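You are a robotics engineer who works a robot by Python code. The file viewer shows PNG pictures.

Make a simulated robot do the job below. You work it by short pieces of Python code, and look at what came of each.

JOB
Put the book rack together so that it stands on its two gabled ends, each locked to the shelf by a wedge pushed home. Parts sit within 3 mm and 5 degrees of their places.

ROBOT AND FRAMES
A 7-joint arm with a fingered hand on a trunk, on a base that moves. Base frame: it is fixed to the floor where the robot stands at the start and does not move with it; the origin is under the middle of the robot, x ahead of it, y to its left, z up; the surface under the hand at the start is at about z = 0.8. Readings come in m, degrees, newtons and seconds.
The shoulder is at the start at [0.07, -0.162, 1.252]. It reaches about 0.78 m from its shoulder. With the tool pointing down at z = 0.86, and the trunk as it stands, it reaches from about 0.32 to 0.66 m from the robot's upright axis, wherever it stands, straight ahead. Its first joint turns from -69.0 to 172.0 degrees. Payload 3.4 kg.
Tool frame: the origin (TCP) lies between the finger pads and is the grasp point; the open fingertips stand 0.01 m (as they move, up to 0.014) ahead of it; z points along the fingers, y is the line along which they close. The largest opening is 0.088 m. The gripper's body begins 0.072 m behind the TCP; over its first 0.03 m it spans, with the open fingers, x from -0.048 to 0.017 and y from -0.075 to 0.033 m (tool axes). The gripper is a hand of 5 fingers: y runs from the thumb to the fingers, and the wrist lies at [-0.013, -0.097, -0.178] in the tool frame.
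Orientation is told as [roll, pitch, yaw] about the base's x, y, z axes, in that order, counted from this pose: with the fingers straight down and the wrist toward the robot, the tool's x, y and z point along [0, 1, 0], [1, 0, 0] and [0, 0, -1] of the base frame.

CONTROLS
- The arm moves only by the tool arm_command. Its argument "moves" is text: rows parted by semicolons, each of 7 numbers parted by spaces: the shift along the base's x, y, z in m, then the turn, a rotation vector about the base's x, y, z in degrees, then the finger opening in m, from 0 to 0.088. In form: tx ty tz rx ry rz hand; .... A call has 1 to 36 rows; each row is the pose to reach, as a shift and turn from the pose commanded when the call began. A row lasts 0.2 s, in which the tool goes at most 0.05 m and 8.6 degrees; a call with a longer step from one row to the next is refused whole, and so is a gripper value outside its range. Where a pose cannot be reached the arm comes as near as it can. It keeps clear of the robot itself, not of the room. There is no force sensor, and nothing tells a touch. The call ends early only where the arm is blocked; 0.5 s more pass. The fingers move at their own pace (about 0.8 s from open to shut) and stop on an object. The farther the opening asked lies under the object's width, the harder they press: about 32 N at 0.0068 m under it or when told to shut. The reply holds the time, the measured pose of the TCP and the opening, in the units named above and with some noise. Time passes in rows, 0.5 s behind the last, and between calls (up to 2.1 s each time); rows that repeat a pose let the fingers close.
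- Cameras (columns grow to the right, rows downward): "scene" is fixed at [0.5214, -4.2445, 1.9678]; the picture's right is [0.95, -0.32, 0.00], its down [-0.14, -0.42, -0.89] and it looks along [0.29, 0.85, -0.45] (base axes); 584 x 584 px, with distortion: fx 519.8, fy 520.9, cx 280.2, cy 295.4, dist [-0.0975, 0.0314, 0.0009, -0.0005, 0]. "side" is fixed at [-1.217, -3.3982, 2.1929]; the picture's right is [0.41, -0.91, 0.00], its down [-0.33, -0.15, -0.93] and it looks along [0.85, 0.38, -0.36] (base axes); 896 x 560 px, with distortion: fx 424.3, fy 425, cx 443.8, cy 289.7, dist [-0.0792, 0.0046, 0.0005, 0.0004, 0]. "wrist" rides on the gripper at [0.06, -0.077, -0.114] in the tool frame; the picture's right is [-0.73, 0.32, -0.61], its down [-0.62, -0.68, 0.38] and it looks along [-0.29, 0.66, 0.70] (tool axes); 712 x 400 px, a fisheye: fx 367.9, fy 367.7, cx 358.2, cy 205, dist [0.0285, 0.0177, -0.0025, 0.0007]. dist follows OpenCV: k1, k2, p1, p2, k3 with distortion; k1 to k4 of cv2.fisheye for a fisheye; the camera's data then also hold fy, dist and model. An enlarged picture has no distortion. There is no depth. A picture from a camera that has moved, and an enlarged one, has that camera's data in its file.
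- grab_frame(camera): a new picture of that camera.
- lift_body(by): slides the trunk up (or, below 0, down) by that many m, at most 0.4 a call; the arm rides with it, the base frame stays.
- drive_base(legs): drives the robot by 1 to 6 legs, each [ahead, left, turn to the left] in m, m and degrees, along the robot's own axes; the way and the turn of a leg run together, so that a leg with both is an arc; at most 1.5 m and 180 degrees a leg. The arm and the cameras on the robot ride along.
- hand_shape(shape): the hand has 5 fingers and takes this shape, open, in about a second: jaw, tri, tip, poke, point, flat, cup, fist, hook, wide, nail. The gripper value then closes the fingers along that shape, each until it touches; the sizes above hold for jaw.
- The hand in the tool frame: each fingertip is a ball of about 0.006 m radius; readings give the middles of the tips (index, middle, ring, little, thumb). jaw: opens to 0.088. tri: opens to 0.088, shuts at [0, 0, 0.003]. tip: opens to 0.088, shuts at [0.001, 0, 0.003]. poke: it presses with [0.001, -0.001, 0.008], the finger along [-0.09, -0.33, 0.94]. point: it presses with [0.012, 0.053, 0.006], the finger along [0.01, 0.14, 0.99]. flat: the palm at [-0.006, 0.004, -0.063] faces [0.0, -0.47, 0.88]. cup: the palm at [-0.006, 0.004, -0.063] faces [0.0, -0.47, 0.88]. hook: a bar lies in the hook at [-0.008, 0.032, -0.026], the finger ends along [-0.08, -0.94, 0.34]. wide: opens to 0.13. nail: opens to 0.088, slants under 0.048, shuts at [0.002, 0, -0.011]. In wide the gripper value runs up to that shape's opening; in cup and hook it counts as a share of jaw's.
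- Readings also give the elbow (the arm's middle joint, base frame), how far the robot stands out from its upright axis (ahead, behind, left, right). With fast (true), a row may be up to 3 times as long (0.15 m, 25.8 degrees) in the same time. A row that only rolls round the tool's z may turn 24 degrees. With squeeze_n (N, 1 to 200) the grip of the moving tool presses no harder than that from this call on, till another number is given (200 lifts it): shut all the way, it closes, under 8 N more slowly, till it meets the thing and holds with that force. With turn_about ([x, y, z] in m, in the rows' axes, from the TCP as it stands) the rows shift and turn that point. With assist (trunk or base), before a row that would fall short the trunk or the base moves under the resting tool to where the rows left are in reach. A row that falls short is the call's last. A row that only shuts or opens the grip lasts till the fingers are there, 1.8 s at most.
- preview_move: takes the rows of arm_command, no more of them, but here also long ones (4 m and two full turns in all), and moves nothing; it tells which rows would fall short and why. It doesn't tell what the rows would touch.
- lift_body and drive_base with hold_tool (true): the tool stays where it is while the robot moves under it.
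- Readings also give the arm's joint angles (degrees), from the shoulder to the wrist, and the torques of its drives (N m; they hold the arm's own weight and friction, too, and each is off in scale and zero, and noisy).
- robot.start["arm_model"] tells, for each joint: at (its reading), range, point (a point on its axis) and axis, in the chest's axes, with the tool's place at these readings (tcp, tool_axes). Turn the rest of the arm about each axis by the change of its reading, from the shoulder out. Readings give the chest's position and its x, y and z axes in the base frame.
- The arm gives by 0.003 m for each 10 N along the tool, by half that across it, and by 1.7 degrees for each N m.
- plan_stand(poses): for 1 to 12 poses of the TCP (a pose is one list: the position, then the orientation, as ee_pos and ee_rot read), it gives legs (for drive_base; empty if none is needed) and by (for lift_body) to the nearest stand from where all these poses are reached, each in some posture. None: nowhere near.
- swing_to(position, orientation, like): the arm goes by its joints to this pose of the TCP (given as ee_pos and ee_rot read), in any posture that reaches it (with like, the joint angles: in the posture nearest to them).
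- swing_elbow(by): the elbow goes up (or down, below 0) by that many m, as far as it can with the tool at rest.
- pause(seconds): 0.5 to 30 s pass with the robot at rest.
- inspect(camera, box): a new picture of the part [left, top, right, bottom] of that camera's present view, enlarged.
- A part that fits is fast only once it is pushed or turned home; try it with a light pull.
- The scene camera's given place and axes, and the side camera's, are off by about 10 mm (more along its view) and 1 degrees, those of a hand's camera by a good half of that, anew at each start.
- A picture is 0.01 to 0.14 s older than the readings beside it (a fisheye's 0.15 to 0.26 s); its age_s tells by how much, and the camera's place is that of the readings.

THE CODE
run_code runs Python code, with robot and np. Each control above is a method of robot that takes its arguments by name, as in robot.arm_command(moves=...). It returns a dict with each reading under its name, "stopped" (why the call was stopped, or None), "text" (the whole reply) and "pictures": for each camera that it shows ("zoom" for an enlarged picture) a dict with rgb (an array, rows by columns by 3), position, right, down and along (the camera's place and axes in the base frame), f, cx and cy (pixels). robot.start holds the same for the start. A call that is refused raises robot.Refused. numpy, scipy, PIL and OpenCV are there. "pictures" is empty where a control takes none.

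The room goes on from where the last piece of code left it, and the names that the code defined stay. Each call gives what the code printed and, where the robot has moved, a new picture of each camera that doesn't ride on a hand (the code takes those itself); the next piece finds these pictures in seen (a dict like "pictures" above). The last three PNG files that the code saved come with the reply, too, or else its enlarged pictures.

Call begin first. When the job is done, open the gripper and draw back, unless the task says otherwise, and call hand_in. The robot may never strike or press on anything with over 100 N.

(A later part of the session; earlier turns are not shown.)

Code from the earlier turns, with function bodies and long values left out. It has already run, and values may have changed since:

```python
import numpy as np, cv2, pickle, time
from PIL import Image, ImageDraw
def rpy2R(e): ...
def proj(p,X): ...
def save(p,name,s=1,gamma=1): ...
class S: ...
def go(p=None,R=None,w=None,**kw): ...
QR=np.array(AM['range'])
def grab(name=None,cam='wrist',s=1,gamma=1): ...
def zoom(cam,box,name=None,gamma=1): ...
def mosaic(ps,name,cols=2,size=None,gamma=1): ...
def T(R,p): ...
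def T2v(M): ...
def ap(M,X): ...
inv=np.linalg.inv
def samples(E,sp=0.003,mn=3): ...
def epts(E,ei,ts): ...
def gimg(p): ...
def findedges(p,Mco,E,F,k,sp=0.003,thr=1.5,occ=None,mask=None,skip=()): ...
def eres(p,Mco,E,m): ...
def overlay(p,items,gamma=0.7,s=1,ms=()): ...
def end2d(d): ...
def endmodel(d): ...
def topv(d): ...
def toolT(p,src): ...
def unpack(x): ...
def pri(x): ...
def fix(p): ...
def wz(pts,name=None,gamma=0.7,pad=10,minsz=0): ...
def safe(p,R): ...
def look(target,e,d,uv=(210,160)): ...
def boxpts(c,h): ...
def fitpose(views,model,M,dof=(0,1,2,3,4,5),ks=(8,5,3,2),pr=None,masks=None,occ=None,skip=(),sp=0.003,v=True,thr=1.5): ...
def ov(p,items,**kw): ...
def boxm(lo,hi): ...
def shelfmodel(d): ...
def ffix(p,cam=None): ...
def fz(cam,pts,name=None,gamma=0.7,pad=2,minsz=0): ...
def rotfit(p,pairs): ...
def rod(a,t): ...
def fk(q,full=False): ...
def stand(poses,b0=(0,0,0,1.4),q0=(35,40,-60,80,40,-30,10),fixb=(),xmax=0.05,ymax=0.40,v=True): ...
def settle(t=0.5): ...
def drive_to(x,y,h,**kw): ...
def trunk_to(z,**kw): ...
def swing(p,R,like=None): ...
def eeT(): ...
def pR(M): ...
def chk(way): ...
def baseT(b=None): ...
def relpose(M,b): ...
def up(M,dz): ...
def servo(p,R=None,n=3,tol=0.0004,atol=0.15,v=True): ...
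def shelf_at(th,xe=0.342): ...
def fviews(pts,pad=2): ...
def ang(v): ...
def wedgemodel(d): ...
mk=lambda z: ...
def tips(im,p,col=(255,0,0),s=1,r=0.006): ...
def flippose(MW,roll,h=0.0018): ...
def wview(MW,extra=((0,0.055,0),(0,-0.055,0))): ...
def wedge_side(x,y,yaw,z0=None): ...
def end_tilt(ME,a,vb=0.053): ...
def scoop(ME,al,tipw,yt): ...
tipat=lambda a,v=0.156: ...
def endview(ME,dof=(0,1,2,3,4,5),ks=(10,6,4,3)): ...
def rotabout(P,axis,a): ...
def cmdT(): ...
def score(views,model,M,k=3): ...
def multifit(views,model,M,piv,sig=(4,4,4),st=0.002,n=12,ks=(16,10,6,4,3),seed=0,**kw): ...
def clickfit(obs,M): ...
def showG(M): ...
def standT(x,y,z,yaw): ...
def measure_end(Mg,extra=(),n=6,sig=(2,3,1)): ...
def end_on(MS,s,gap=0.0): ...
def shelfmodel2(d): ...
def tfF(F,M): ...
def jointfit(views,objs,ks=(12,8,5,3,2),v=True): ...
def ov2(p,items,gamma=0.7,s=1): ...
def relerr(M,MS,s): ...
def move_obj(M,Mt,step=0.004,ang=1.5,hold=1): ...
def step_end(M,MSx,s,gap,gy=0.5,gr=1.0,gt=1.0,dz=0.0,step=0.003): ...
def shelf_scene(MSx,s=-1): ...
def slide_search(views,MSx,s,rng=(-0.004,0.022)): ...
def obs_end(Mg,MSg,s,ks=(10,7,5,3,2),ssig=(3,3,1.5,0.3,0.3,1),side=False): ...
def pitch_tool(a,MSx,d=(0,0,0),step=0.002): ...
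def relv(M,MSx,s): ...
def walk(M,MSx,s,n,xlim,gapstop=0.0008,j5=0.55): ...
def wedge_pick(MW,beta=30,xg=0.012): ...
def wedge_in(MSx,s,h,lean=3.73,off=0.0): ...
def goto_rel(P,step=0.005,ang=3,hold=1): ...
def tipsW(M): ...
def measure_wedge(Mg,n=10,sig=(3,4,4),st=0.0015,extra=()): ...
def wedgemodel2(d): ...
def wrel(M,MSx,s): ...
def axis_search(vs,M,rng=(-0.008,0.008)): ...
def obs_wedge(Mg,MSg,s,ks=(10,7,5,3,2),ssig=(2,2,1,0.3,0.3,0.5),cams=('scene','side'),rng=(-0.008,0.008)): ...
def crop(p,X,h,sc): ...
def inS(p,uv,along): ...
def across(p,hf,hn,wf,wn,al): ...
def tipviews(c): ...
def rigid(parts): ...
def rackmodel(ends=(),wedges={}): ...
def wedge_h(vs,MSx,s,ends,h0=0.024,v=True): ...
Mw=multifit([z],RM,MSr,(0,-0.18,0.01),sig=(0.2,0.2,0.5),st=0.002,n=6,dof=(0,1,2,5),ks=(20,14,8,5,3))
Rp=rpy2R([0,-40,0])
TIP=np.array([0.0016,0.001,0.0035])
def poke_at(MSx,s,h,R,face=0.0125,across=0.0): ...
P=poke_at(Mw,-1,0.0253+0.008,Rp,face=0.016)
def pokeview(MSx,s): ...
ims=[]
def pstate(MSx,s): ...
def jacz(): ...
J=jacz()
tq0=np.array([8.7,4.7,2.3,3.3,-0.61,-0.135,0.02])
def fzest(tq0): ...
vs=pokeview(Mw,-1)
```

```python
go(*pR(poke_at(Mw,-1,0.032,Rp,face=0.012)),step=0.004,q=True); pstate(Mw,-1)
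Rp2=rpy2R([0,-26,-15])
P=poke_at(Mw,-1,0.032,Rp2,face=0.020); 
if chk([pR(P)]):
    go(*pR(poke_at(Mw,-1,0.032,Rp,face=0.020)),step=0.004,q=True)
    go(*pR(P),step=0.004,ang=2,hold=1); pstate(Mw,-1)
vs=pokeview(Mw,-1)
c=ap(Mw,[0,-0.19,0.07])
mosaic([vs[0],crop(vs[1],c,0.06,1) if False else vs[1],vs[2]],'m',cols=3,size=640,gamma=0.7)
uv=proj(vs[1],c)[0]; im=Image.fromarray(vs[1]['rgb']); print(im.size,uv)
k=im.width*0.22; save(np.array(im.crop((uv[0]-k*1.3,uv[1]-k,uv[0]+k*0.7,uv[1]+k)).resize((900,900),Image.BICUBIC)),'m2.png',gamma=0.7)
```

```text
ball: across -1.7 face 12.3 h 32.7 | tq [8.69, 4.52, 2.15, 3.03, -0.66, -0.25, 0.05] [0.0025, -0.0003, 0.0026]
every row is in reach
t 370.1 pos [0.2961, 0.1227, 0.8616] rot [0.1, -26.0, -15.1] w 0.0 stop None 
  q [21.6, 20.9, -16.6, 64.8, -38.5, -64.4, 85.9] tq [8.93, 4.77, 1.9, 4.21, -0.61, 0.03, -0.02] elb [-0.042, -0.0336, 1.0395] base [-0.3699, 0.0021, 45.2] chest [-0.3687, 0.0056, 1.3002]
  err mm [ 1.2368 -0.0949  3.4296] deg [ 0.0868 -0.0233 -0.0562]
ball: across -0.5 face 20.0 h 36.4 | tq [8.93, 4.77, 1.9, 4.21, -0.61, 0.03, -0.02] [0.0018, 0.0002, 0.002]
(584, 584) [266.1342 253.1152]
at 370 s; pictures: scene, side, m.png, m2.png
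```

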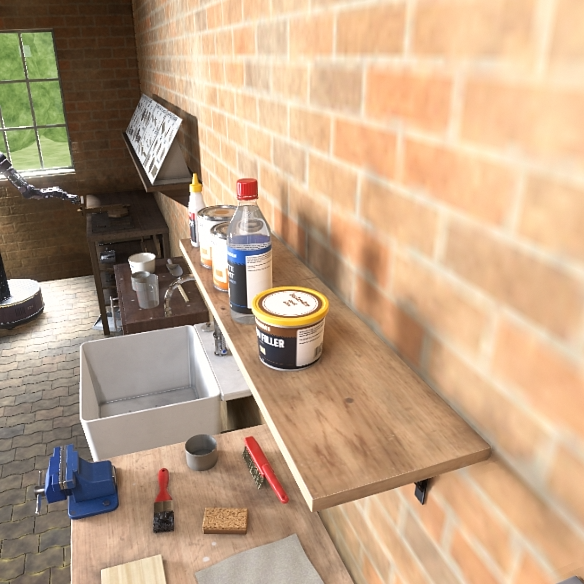

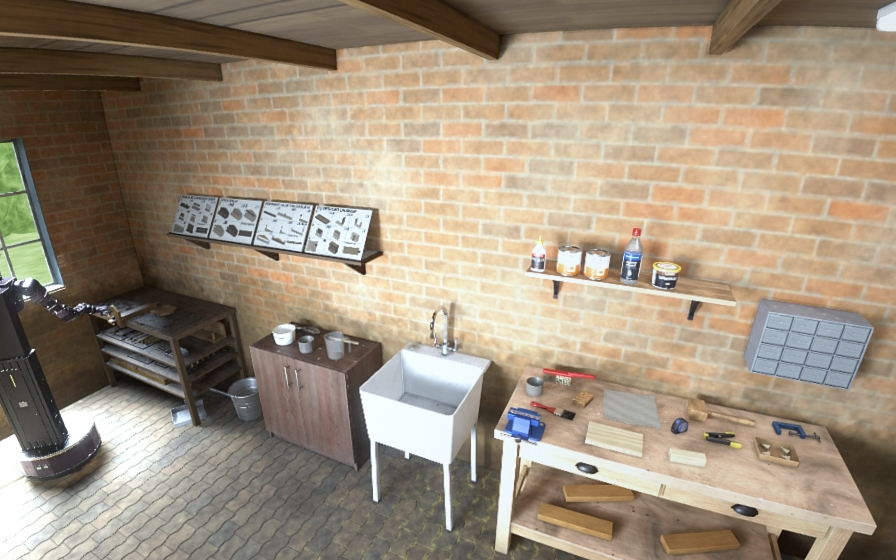

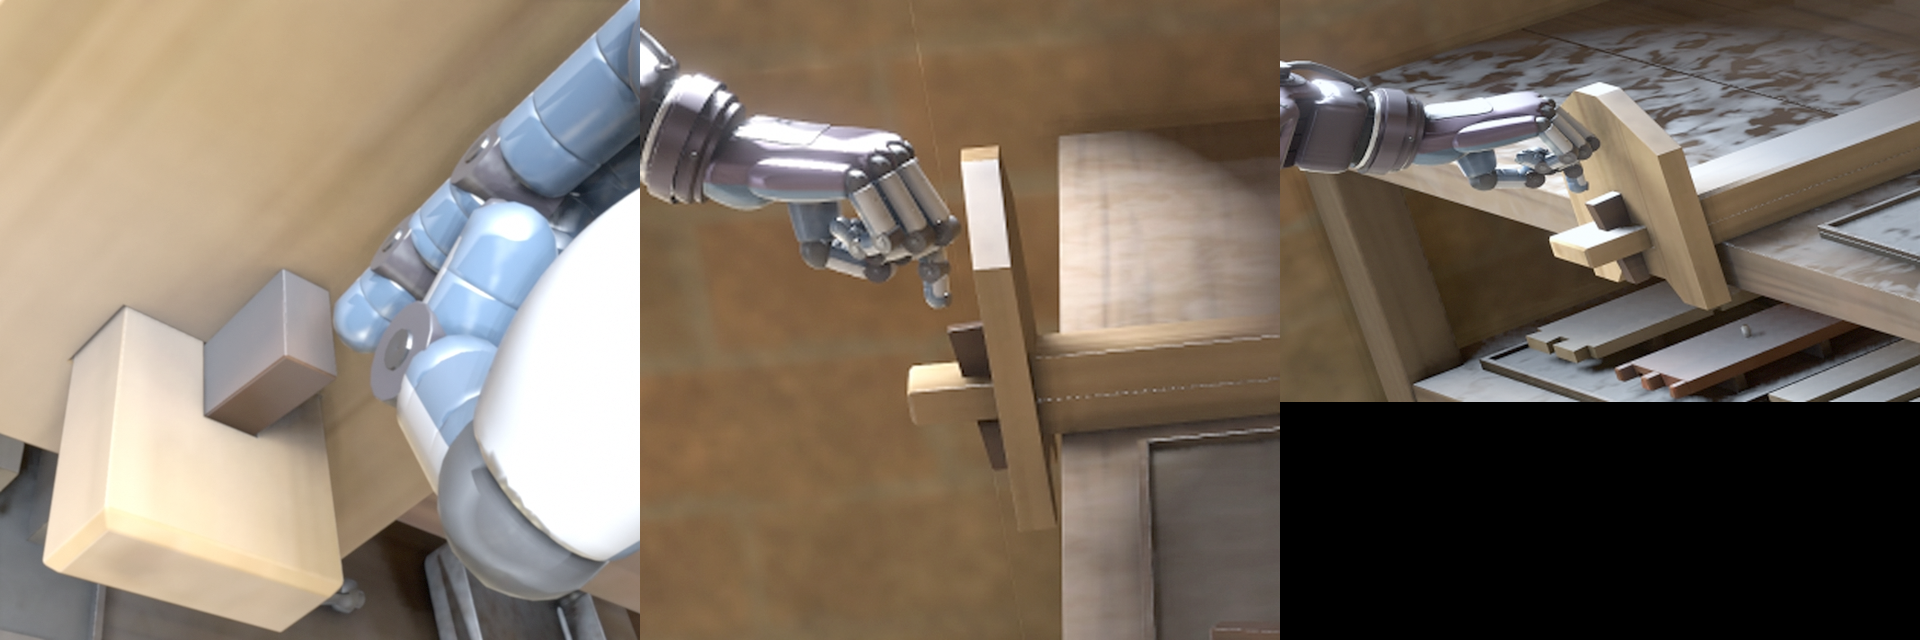

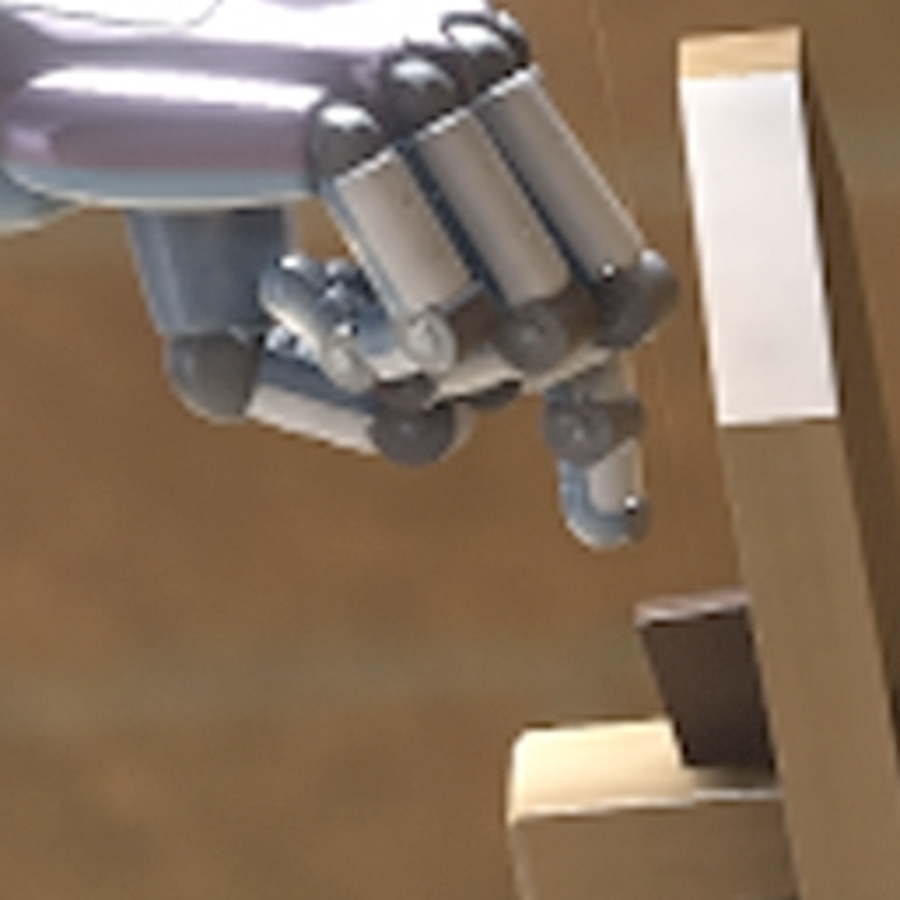

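```python
Rp=rpy2R([0,-37,-8])
go(*pR(poke_at(Mw,-1,0.032,Rp,face=0.020)),step=0.004,ang=2,q=True)
go(*pR(poke_at(Mw,-1,0.030,Rp,face=0.0125)),step=0.004,q=True); pstate(Mw,-1)
tqs=[]
for i in range(3): settle(); tqs.append(S.last['joint torques'])
tq0=np.mean(tqs,0); print(tq0)
go(*pR(poke_at(Mw,-1,0.0225,Rp,face=0.0125)),step=0.002,q=True); pstate(Mw,-1); print('   F',np.round(fzest(tq0),1))
h=0.0225; f=0.0125
for i in range(4):
    h-=0.0018; f-=0.0006
    go(*pR(poke_at(Mw,-1,h,Rp,face=f)),step=0.002,q=True); print(round(h,4),end=' '); pstate(Mw,-1); F=fzest(tq0); print('   F',np.round(F,1))
    if abs(F[2])>15: break
def pokeshow(MSx,s,ends,ws):
    vs=pokeview(MSx,s); c=ap(MSx,[0,s*0.19,0.06])
    uv=proj(vs[1],c)[0]; im=Image.fromarray(vs[1]['rgb']); k=im.width*0.25; cr=np.array(im.crop((uv[0]-k,uv[1]-k,uv[0]+k,uv[1]+k)).resize((640,640),Image.BICUBIC))
    cr=(255*(cr/255.)**0.7).astype(np.uint8)
    mosaic([ov2(vs[0],[(MSx,rackmodel(ends,ws))]),cr,ov2(vs[2],[(MSx,rackmodel(ends,ws))])],'m',cols=3,size=640); return vs
vs=pokeshow(Mw,-1,(-1,),{-1:0.0253})
```

```text
ball: across -0.3 face 13.3 h 33.9 | tq [8.76, 4.84, 2.51, 3.43, -0.55, -0.16, 0.01] [0.0018, 0.0002, 0.002]
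[ 8.71    4.5067  2.2933  3.4033 -0.6033 -0.1333  0.0067]
ball: across 0.5 face 10.5 h 23.2 | tq [8.85, 3.95, 1.98, 3.22, -0.58, -0.15, 0.02] [0.0018, 0.0018, 0.0033]
   F [-1.1  0.   0.3]
0.0207 ball: across -1.5 face 9.8 h 23.9 | tq [7.6, 3.64, 1.78, 2.9, -0.19, -0.14, -0.02] [0.0018, 0.0018, 0.0033]
   F [-1.7 -0.3 -1.9]
0.0189 ball: across -1.9 face 10.4 h 23.1 | tq [6.66, 2.22, 0.82, 1.82, 0.2, 0.21, 0.0] [0.0016, 0.0009, 0.0032]
   F [-1.6  1.  -5. ]
0.0171 ball: across -0.0 face 10.5 h 21.7 | tq [5.29, 1.58, 0.6, 0.74, 0.71, 0.24, -0.07] [0.0016, 0.0009, 0.0032]
   F [-1.5  0.5 -8.4]
0.0153 ball: across -0.3 face 10.3 h 21.5 | tq [4.3, 1.23, 0.61, 0.55, 0.99, 0.43, -0.12] [0.0016, 0.0009, 0.0032]
   F [ -0.9   1.  -10.7]
at 378 s; pictures: scene, side, m.png
```

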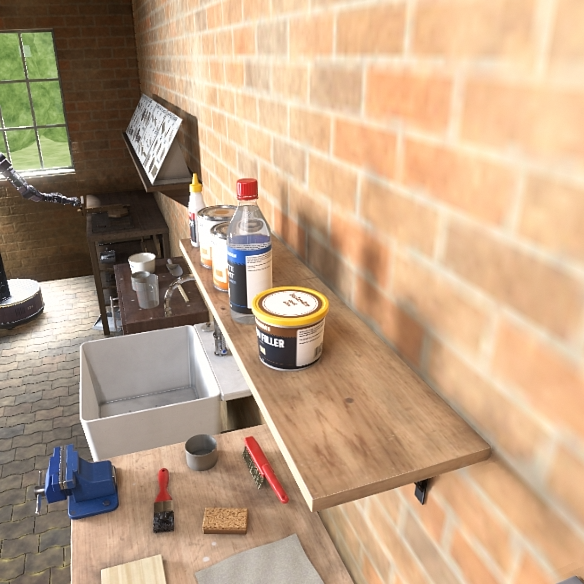

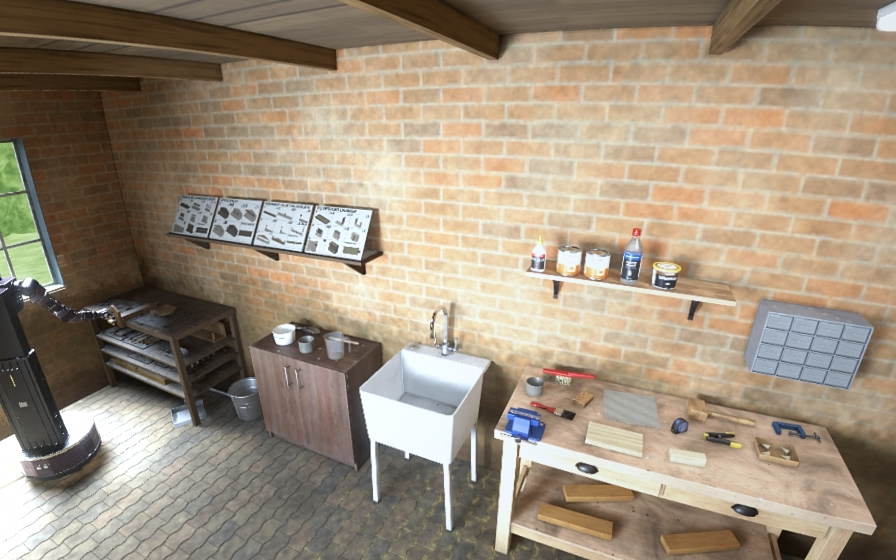

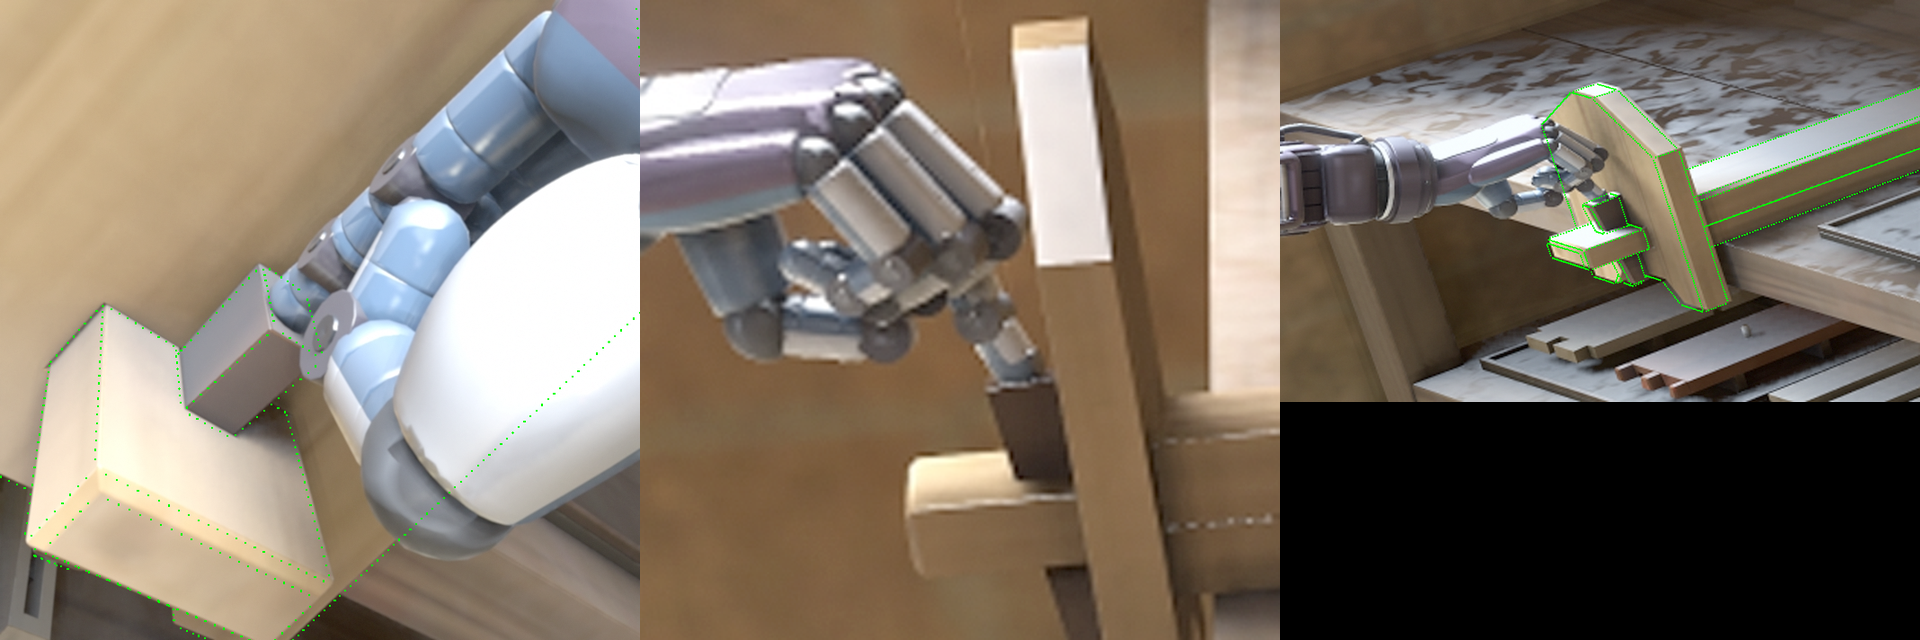

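```python
for i in range(5):
    h-=0.0016; f-=0.0005
    go(*pR(poke_at(Mw,-1,h,Rp,face=f)),step=0.002,q=True); print(round(h,4),end=' '); pstate(Mw,-1); F=fzest(tq0); print('   F',np.round(F,1))
    if abs(F[2])>17.5 or S.bad or np.linalg.norm(np.array(S.last['fingertips'][0])-TIP)>0.003: break
vs=pokeshow(Mw,-1,(-1,),{-1:0.0253})
```

```text
0.0137 ball: across -0.4 face 10.4 h 21.3 | tq [3.14, 1.47, 0.59, -0.06, 1.36, 0.36, -0.18] [0.0016, 0.0009, 0.0032]
   F [ -0.4   0.1 -13.2]
0.0121 ball: across -0.5 face 11.1 h 21.0 | tq [3.52, 0.93, 0.29, -0.91, 1.36, 0.63, -0.14] [0.0016, 0.0009, 0.0032]
   F [  1.5   1.2 -14.6]
0.0105 ball: across -1.2 face 10.3 h 20.6 | tq [1.79, 0.87, 0.47, -1.06, 1.83, 0.61, -0.24] [0.0016, 0.0009, 0.0032]
   F [  0.9   0.4 -17.3]
0.0089 ball: across -1.2 face 10.4 h 20.5 | tq [2.22, 1.07, 0.42, -2.03, 1.78, 0.62, -0.15] [0.0016, 0.0009, 0.0032]
   F [  2.9   0.4 -18. ]
at 380 s; pictures: scene, side, m.png
```

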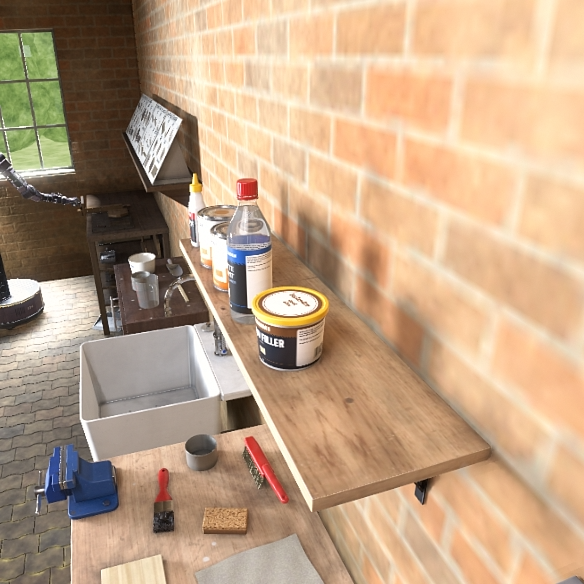

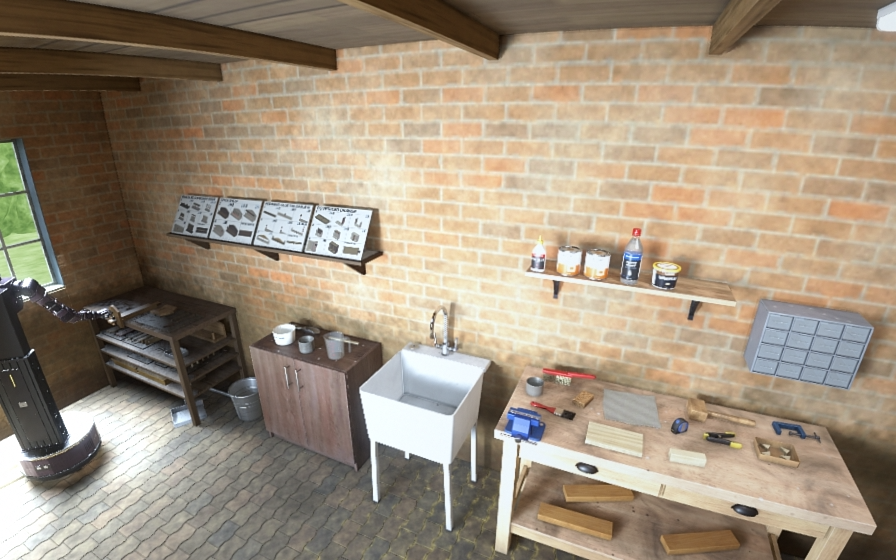

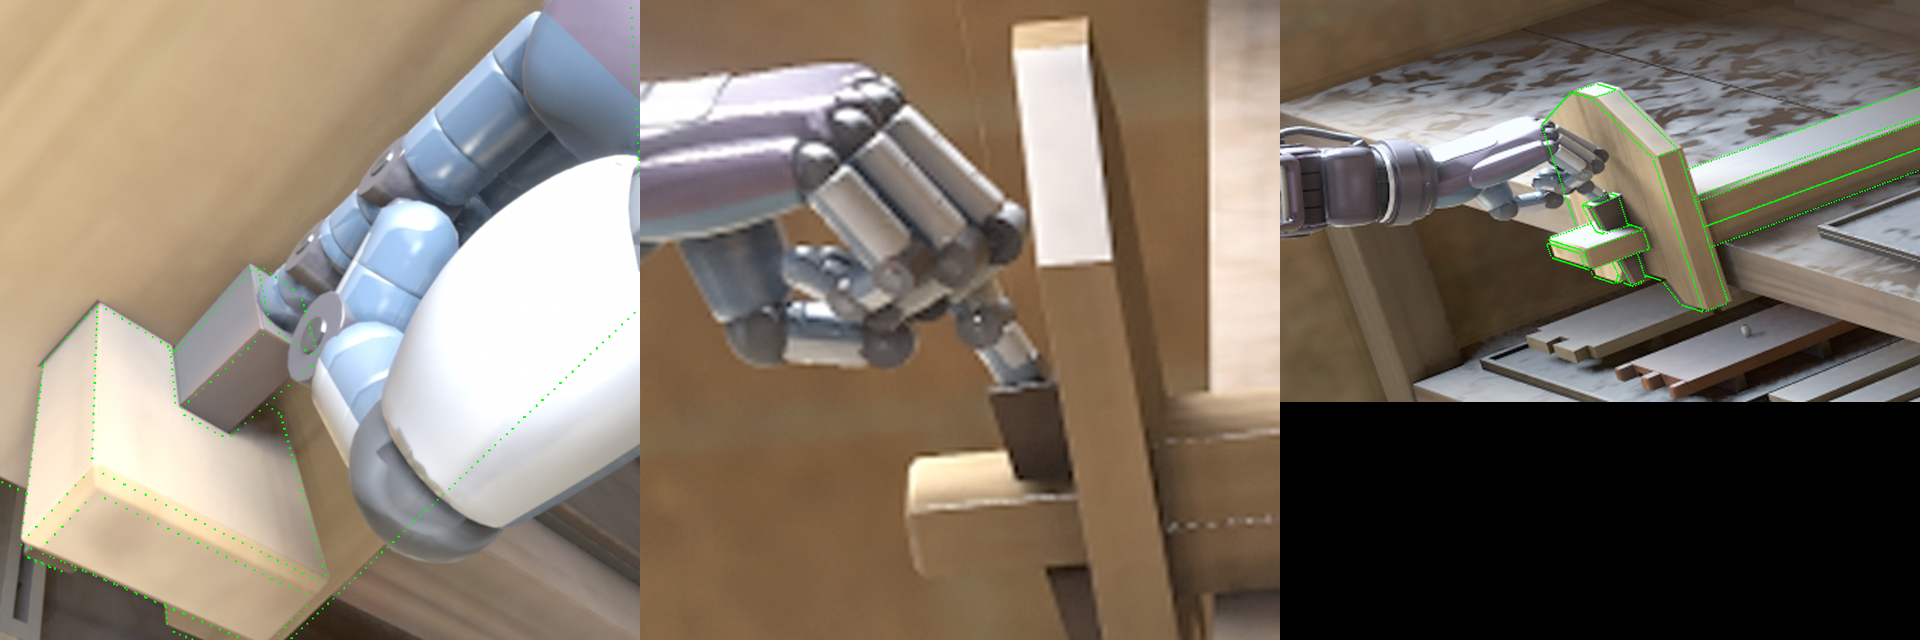

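```python
def farview(): return fz('scene',ap(Mw,boxpts((0,0,0.03),(0.04,0.23,0.05))))
a0=farview()
for i in range(4):
    h-=0.0016; f-=0.0005
    go(*pR(poke_at(Mw,-1,h,Rp,face=f)),step=0.002,q=True); print(round(h,4),end=' '); pstate(Mw,-1); F=fzest(tq0); print('   F',np.round(F,1))
    if abs(F[2])>23.5 or S.bad or np.linalg.norm(np.array(S.last['fingertips'][0])-TIP)>0.003: break
vs=pokeshow(Mw,-1,(-1,),{-1:0.0253}); a1=farview()
mosaic([ov2(a,[(Mw,rackmodel((-1,),{-1:0.0253}))]) for a in (a0,a1)],'m2',cols=2,size=950)
```

```text
0.0073 ball: across -0.9 face 9.1 h 20.5 | tq [1.3, 1.08, 0.63, -2.93, 2.14, 0.75, -0.18] [0.0013, 0.0023, 0.0038]
   F [  5.    0.2 -21.5]
0.0057 ball: across -1.1 face 10.9 h 20.4 | tq [1.38, 1.01, 0.48, -2.97, 2.21, 0.81, -0.23] [0.0013, 0.0023, 0.0038]
   F [  5.2   0.4 -22. ]
0.0041 ball: across -1.5 face 11.0 h 20.9 | tq [1.6, 0.32, 0.41, -3.03, 2.38, 1.37, -0.19] [0.0012, 0.0029, 0.0032]
   F [  8.    2.5 -24.8]
at 381 s; pictures: scene, side, m.png, m2.png
```

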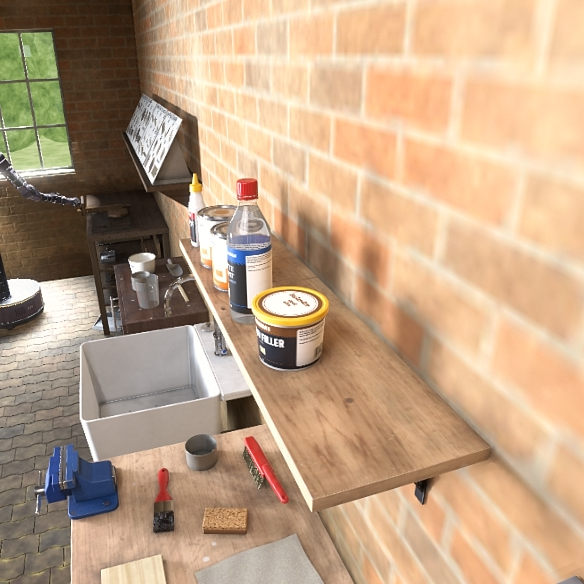

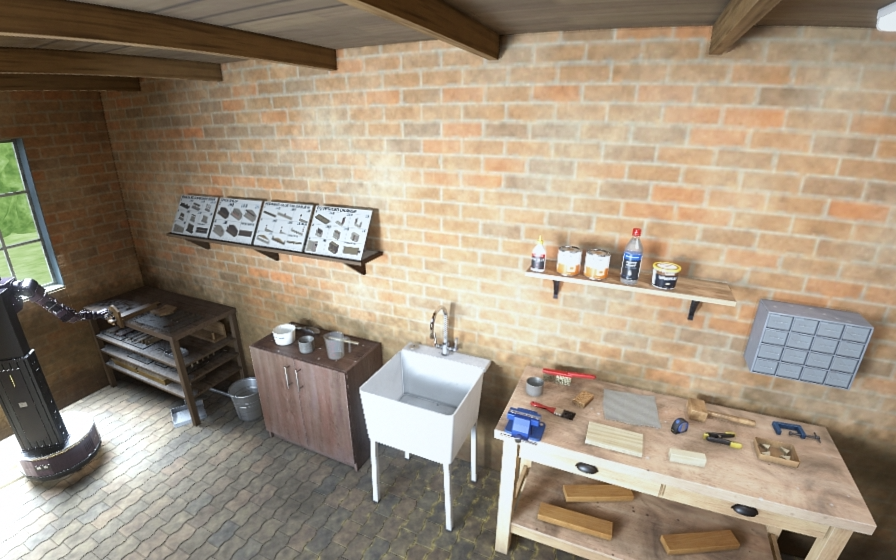

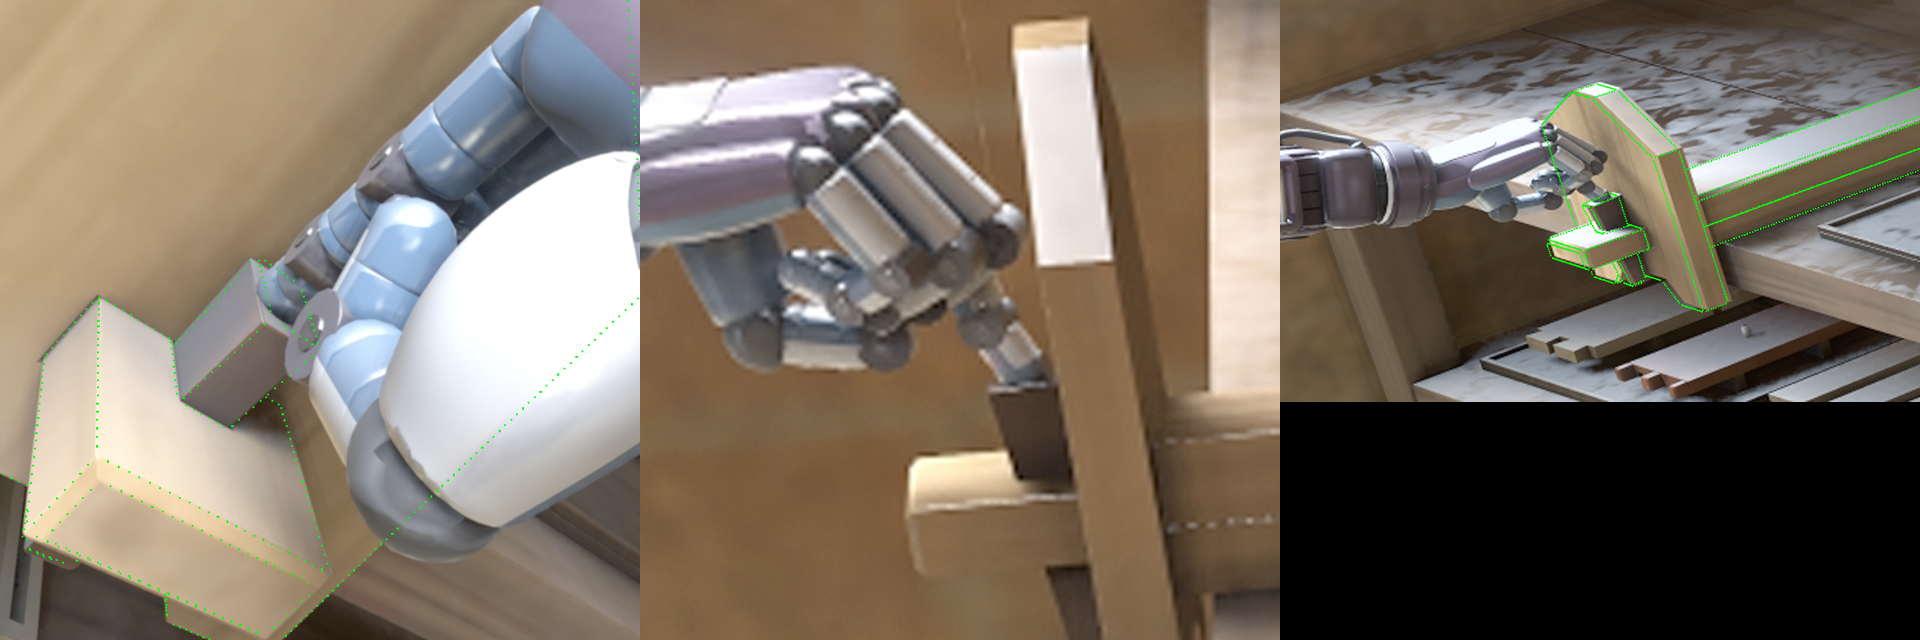

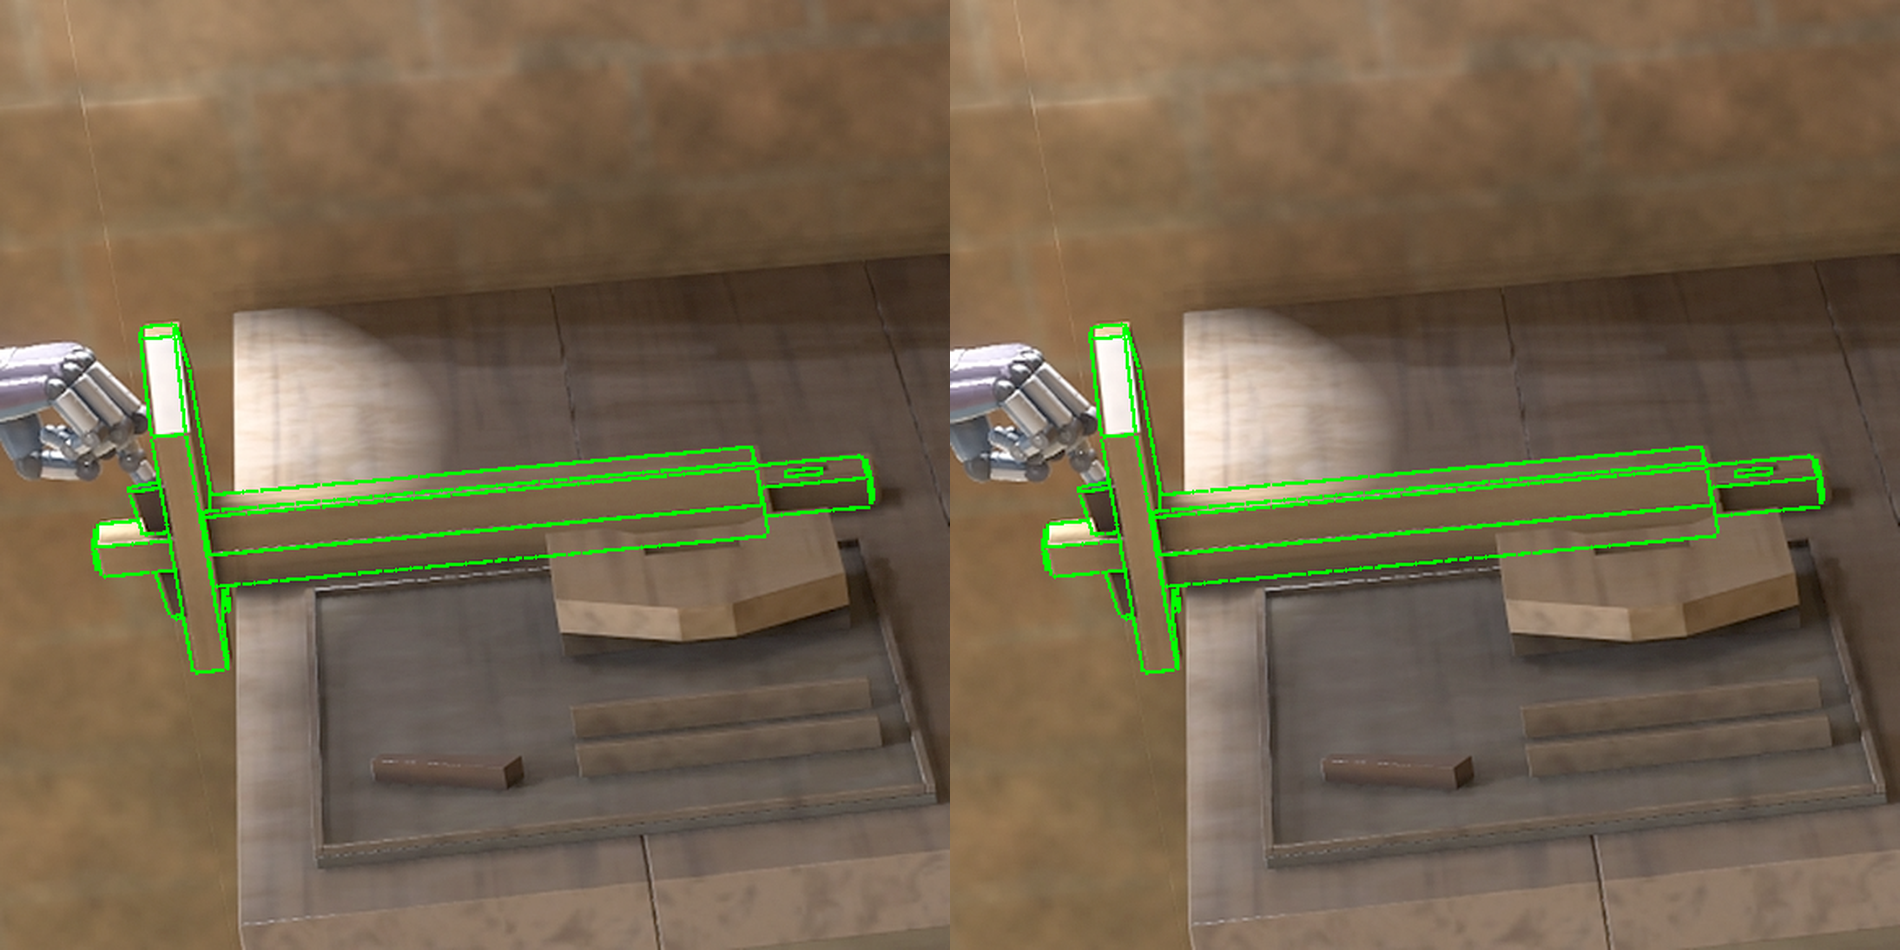

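```python
go(*pR(poke_at(Mw,-1,0.0225,Rp,face=0.0125)),step=0.004,q=True); pstate(Mw,-1)
go(*pR(poke_at(Mw,-1,0.05,Rp,face=0.035)),step=0.008,q=True,hold=1); pstate(Mw,-1)
vs=pokeview(Mw,-1)
RMh=rackmodel((-1,))
(Mw2,),vs2=jointfit(vs,[(Mw,RMh,(0,-0.18,0.009),(2,2,1,0.3,0.3,0.5))],ks=(14,10,7,5,3))
print(Mw2[:3,3],np.degrees(T2v(Mw2)[3:]))
h1=wedge_h(vs2[:1],Mw2,-1,(-1,)); wedge_h(vs2[1:2],Mw2,-1,(-1,))
mosaic([ov2(v,[(Mw2,rackmodel((-1,),{-1:h1}))]) for v in vs2],'m',cols=3,size=640)
# look at the instruction sheets again
g=grab(cam='side'); z=zoom('side',[165,190,385,270]); save(z,'m2.png',s=2)
```

```text
ball: across -1.1 face 11.9 h 26.2 | tq [8.73, 4.89, 1.93, 3.36, -0.64, -0.12, 0.04] [0.0014, 0.0015, 0.0027]
ball: across -0.5 face 33.5 h 51.8 | tq [8.41, 4.62, 2.29, 3.45, -0.7, -0.04, 0.07] [0.0028, -0.0004, 0.0028]
joint {(0, 0): (256, 0.57), (1, 0): (933, 0.5), (2, 0): (1079, 0.37)} cam shift mm [-0.1 -1.2 -0.9 -1.6]
[0.4863 0.1223 0.8008] [ -0.0894  -0.0036 -90.3625]
wedge head above tenon 23.6 mm (score 49)
wedge head above tenon 24.4 mm (score 50)
at 384 s; pictures: scene, side, m.png, m2.png
```

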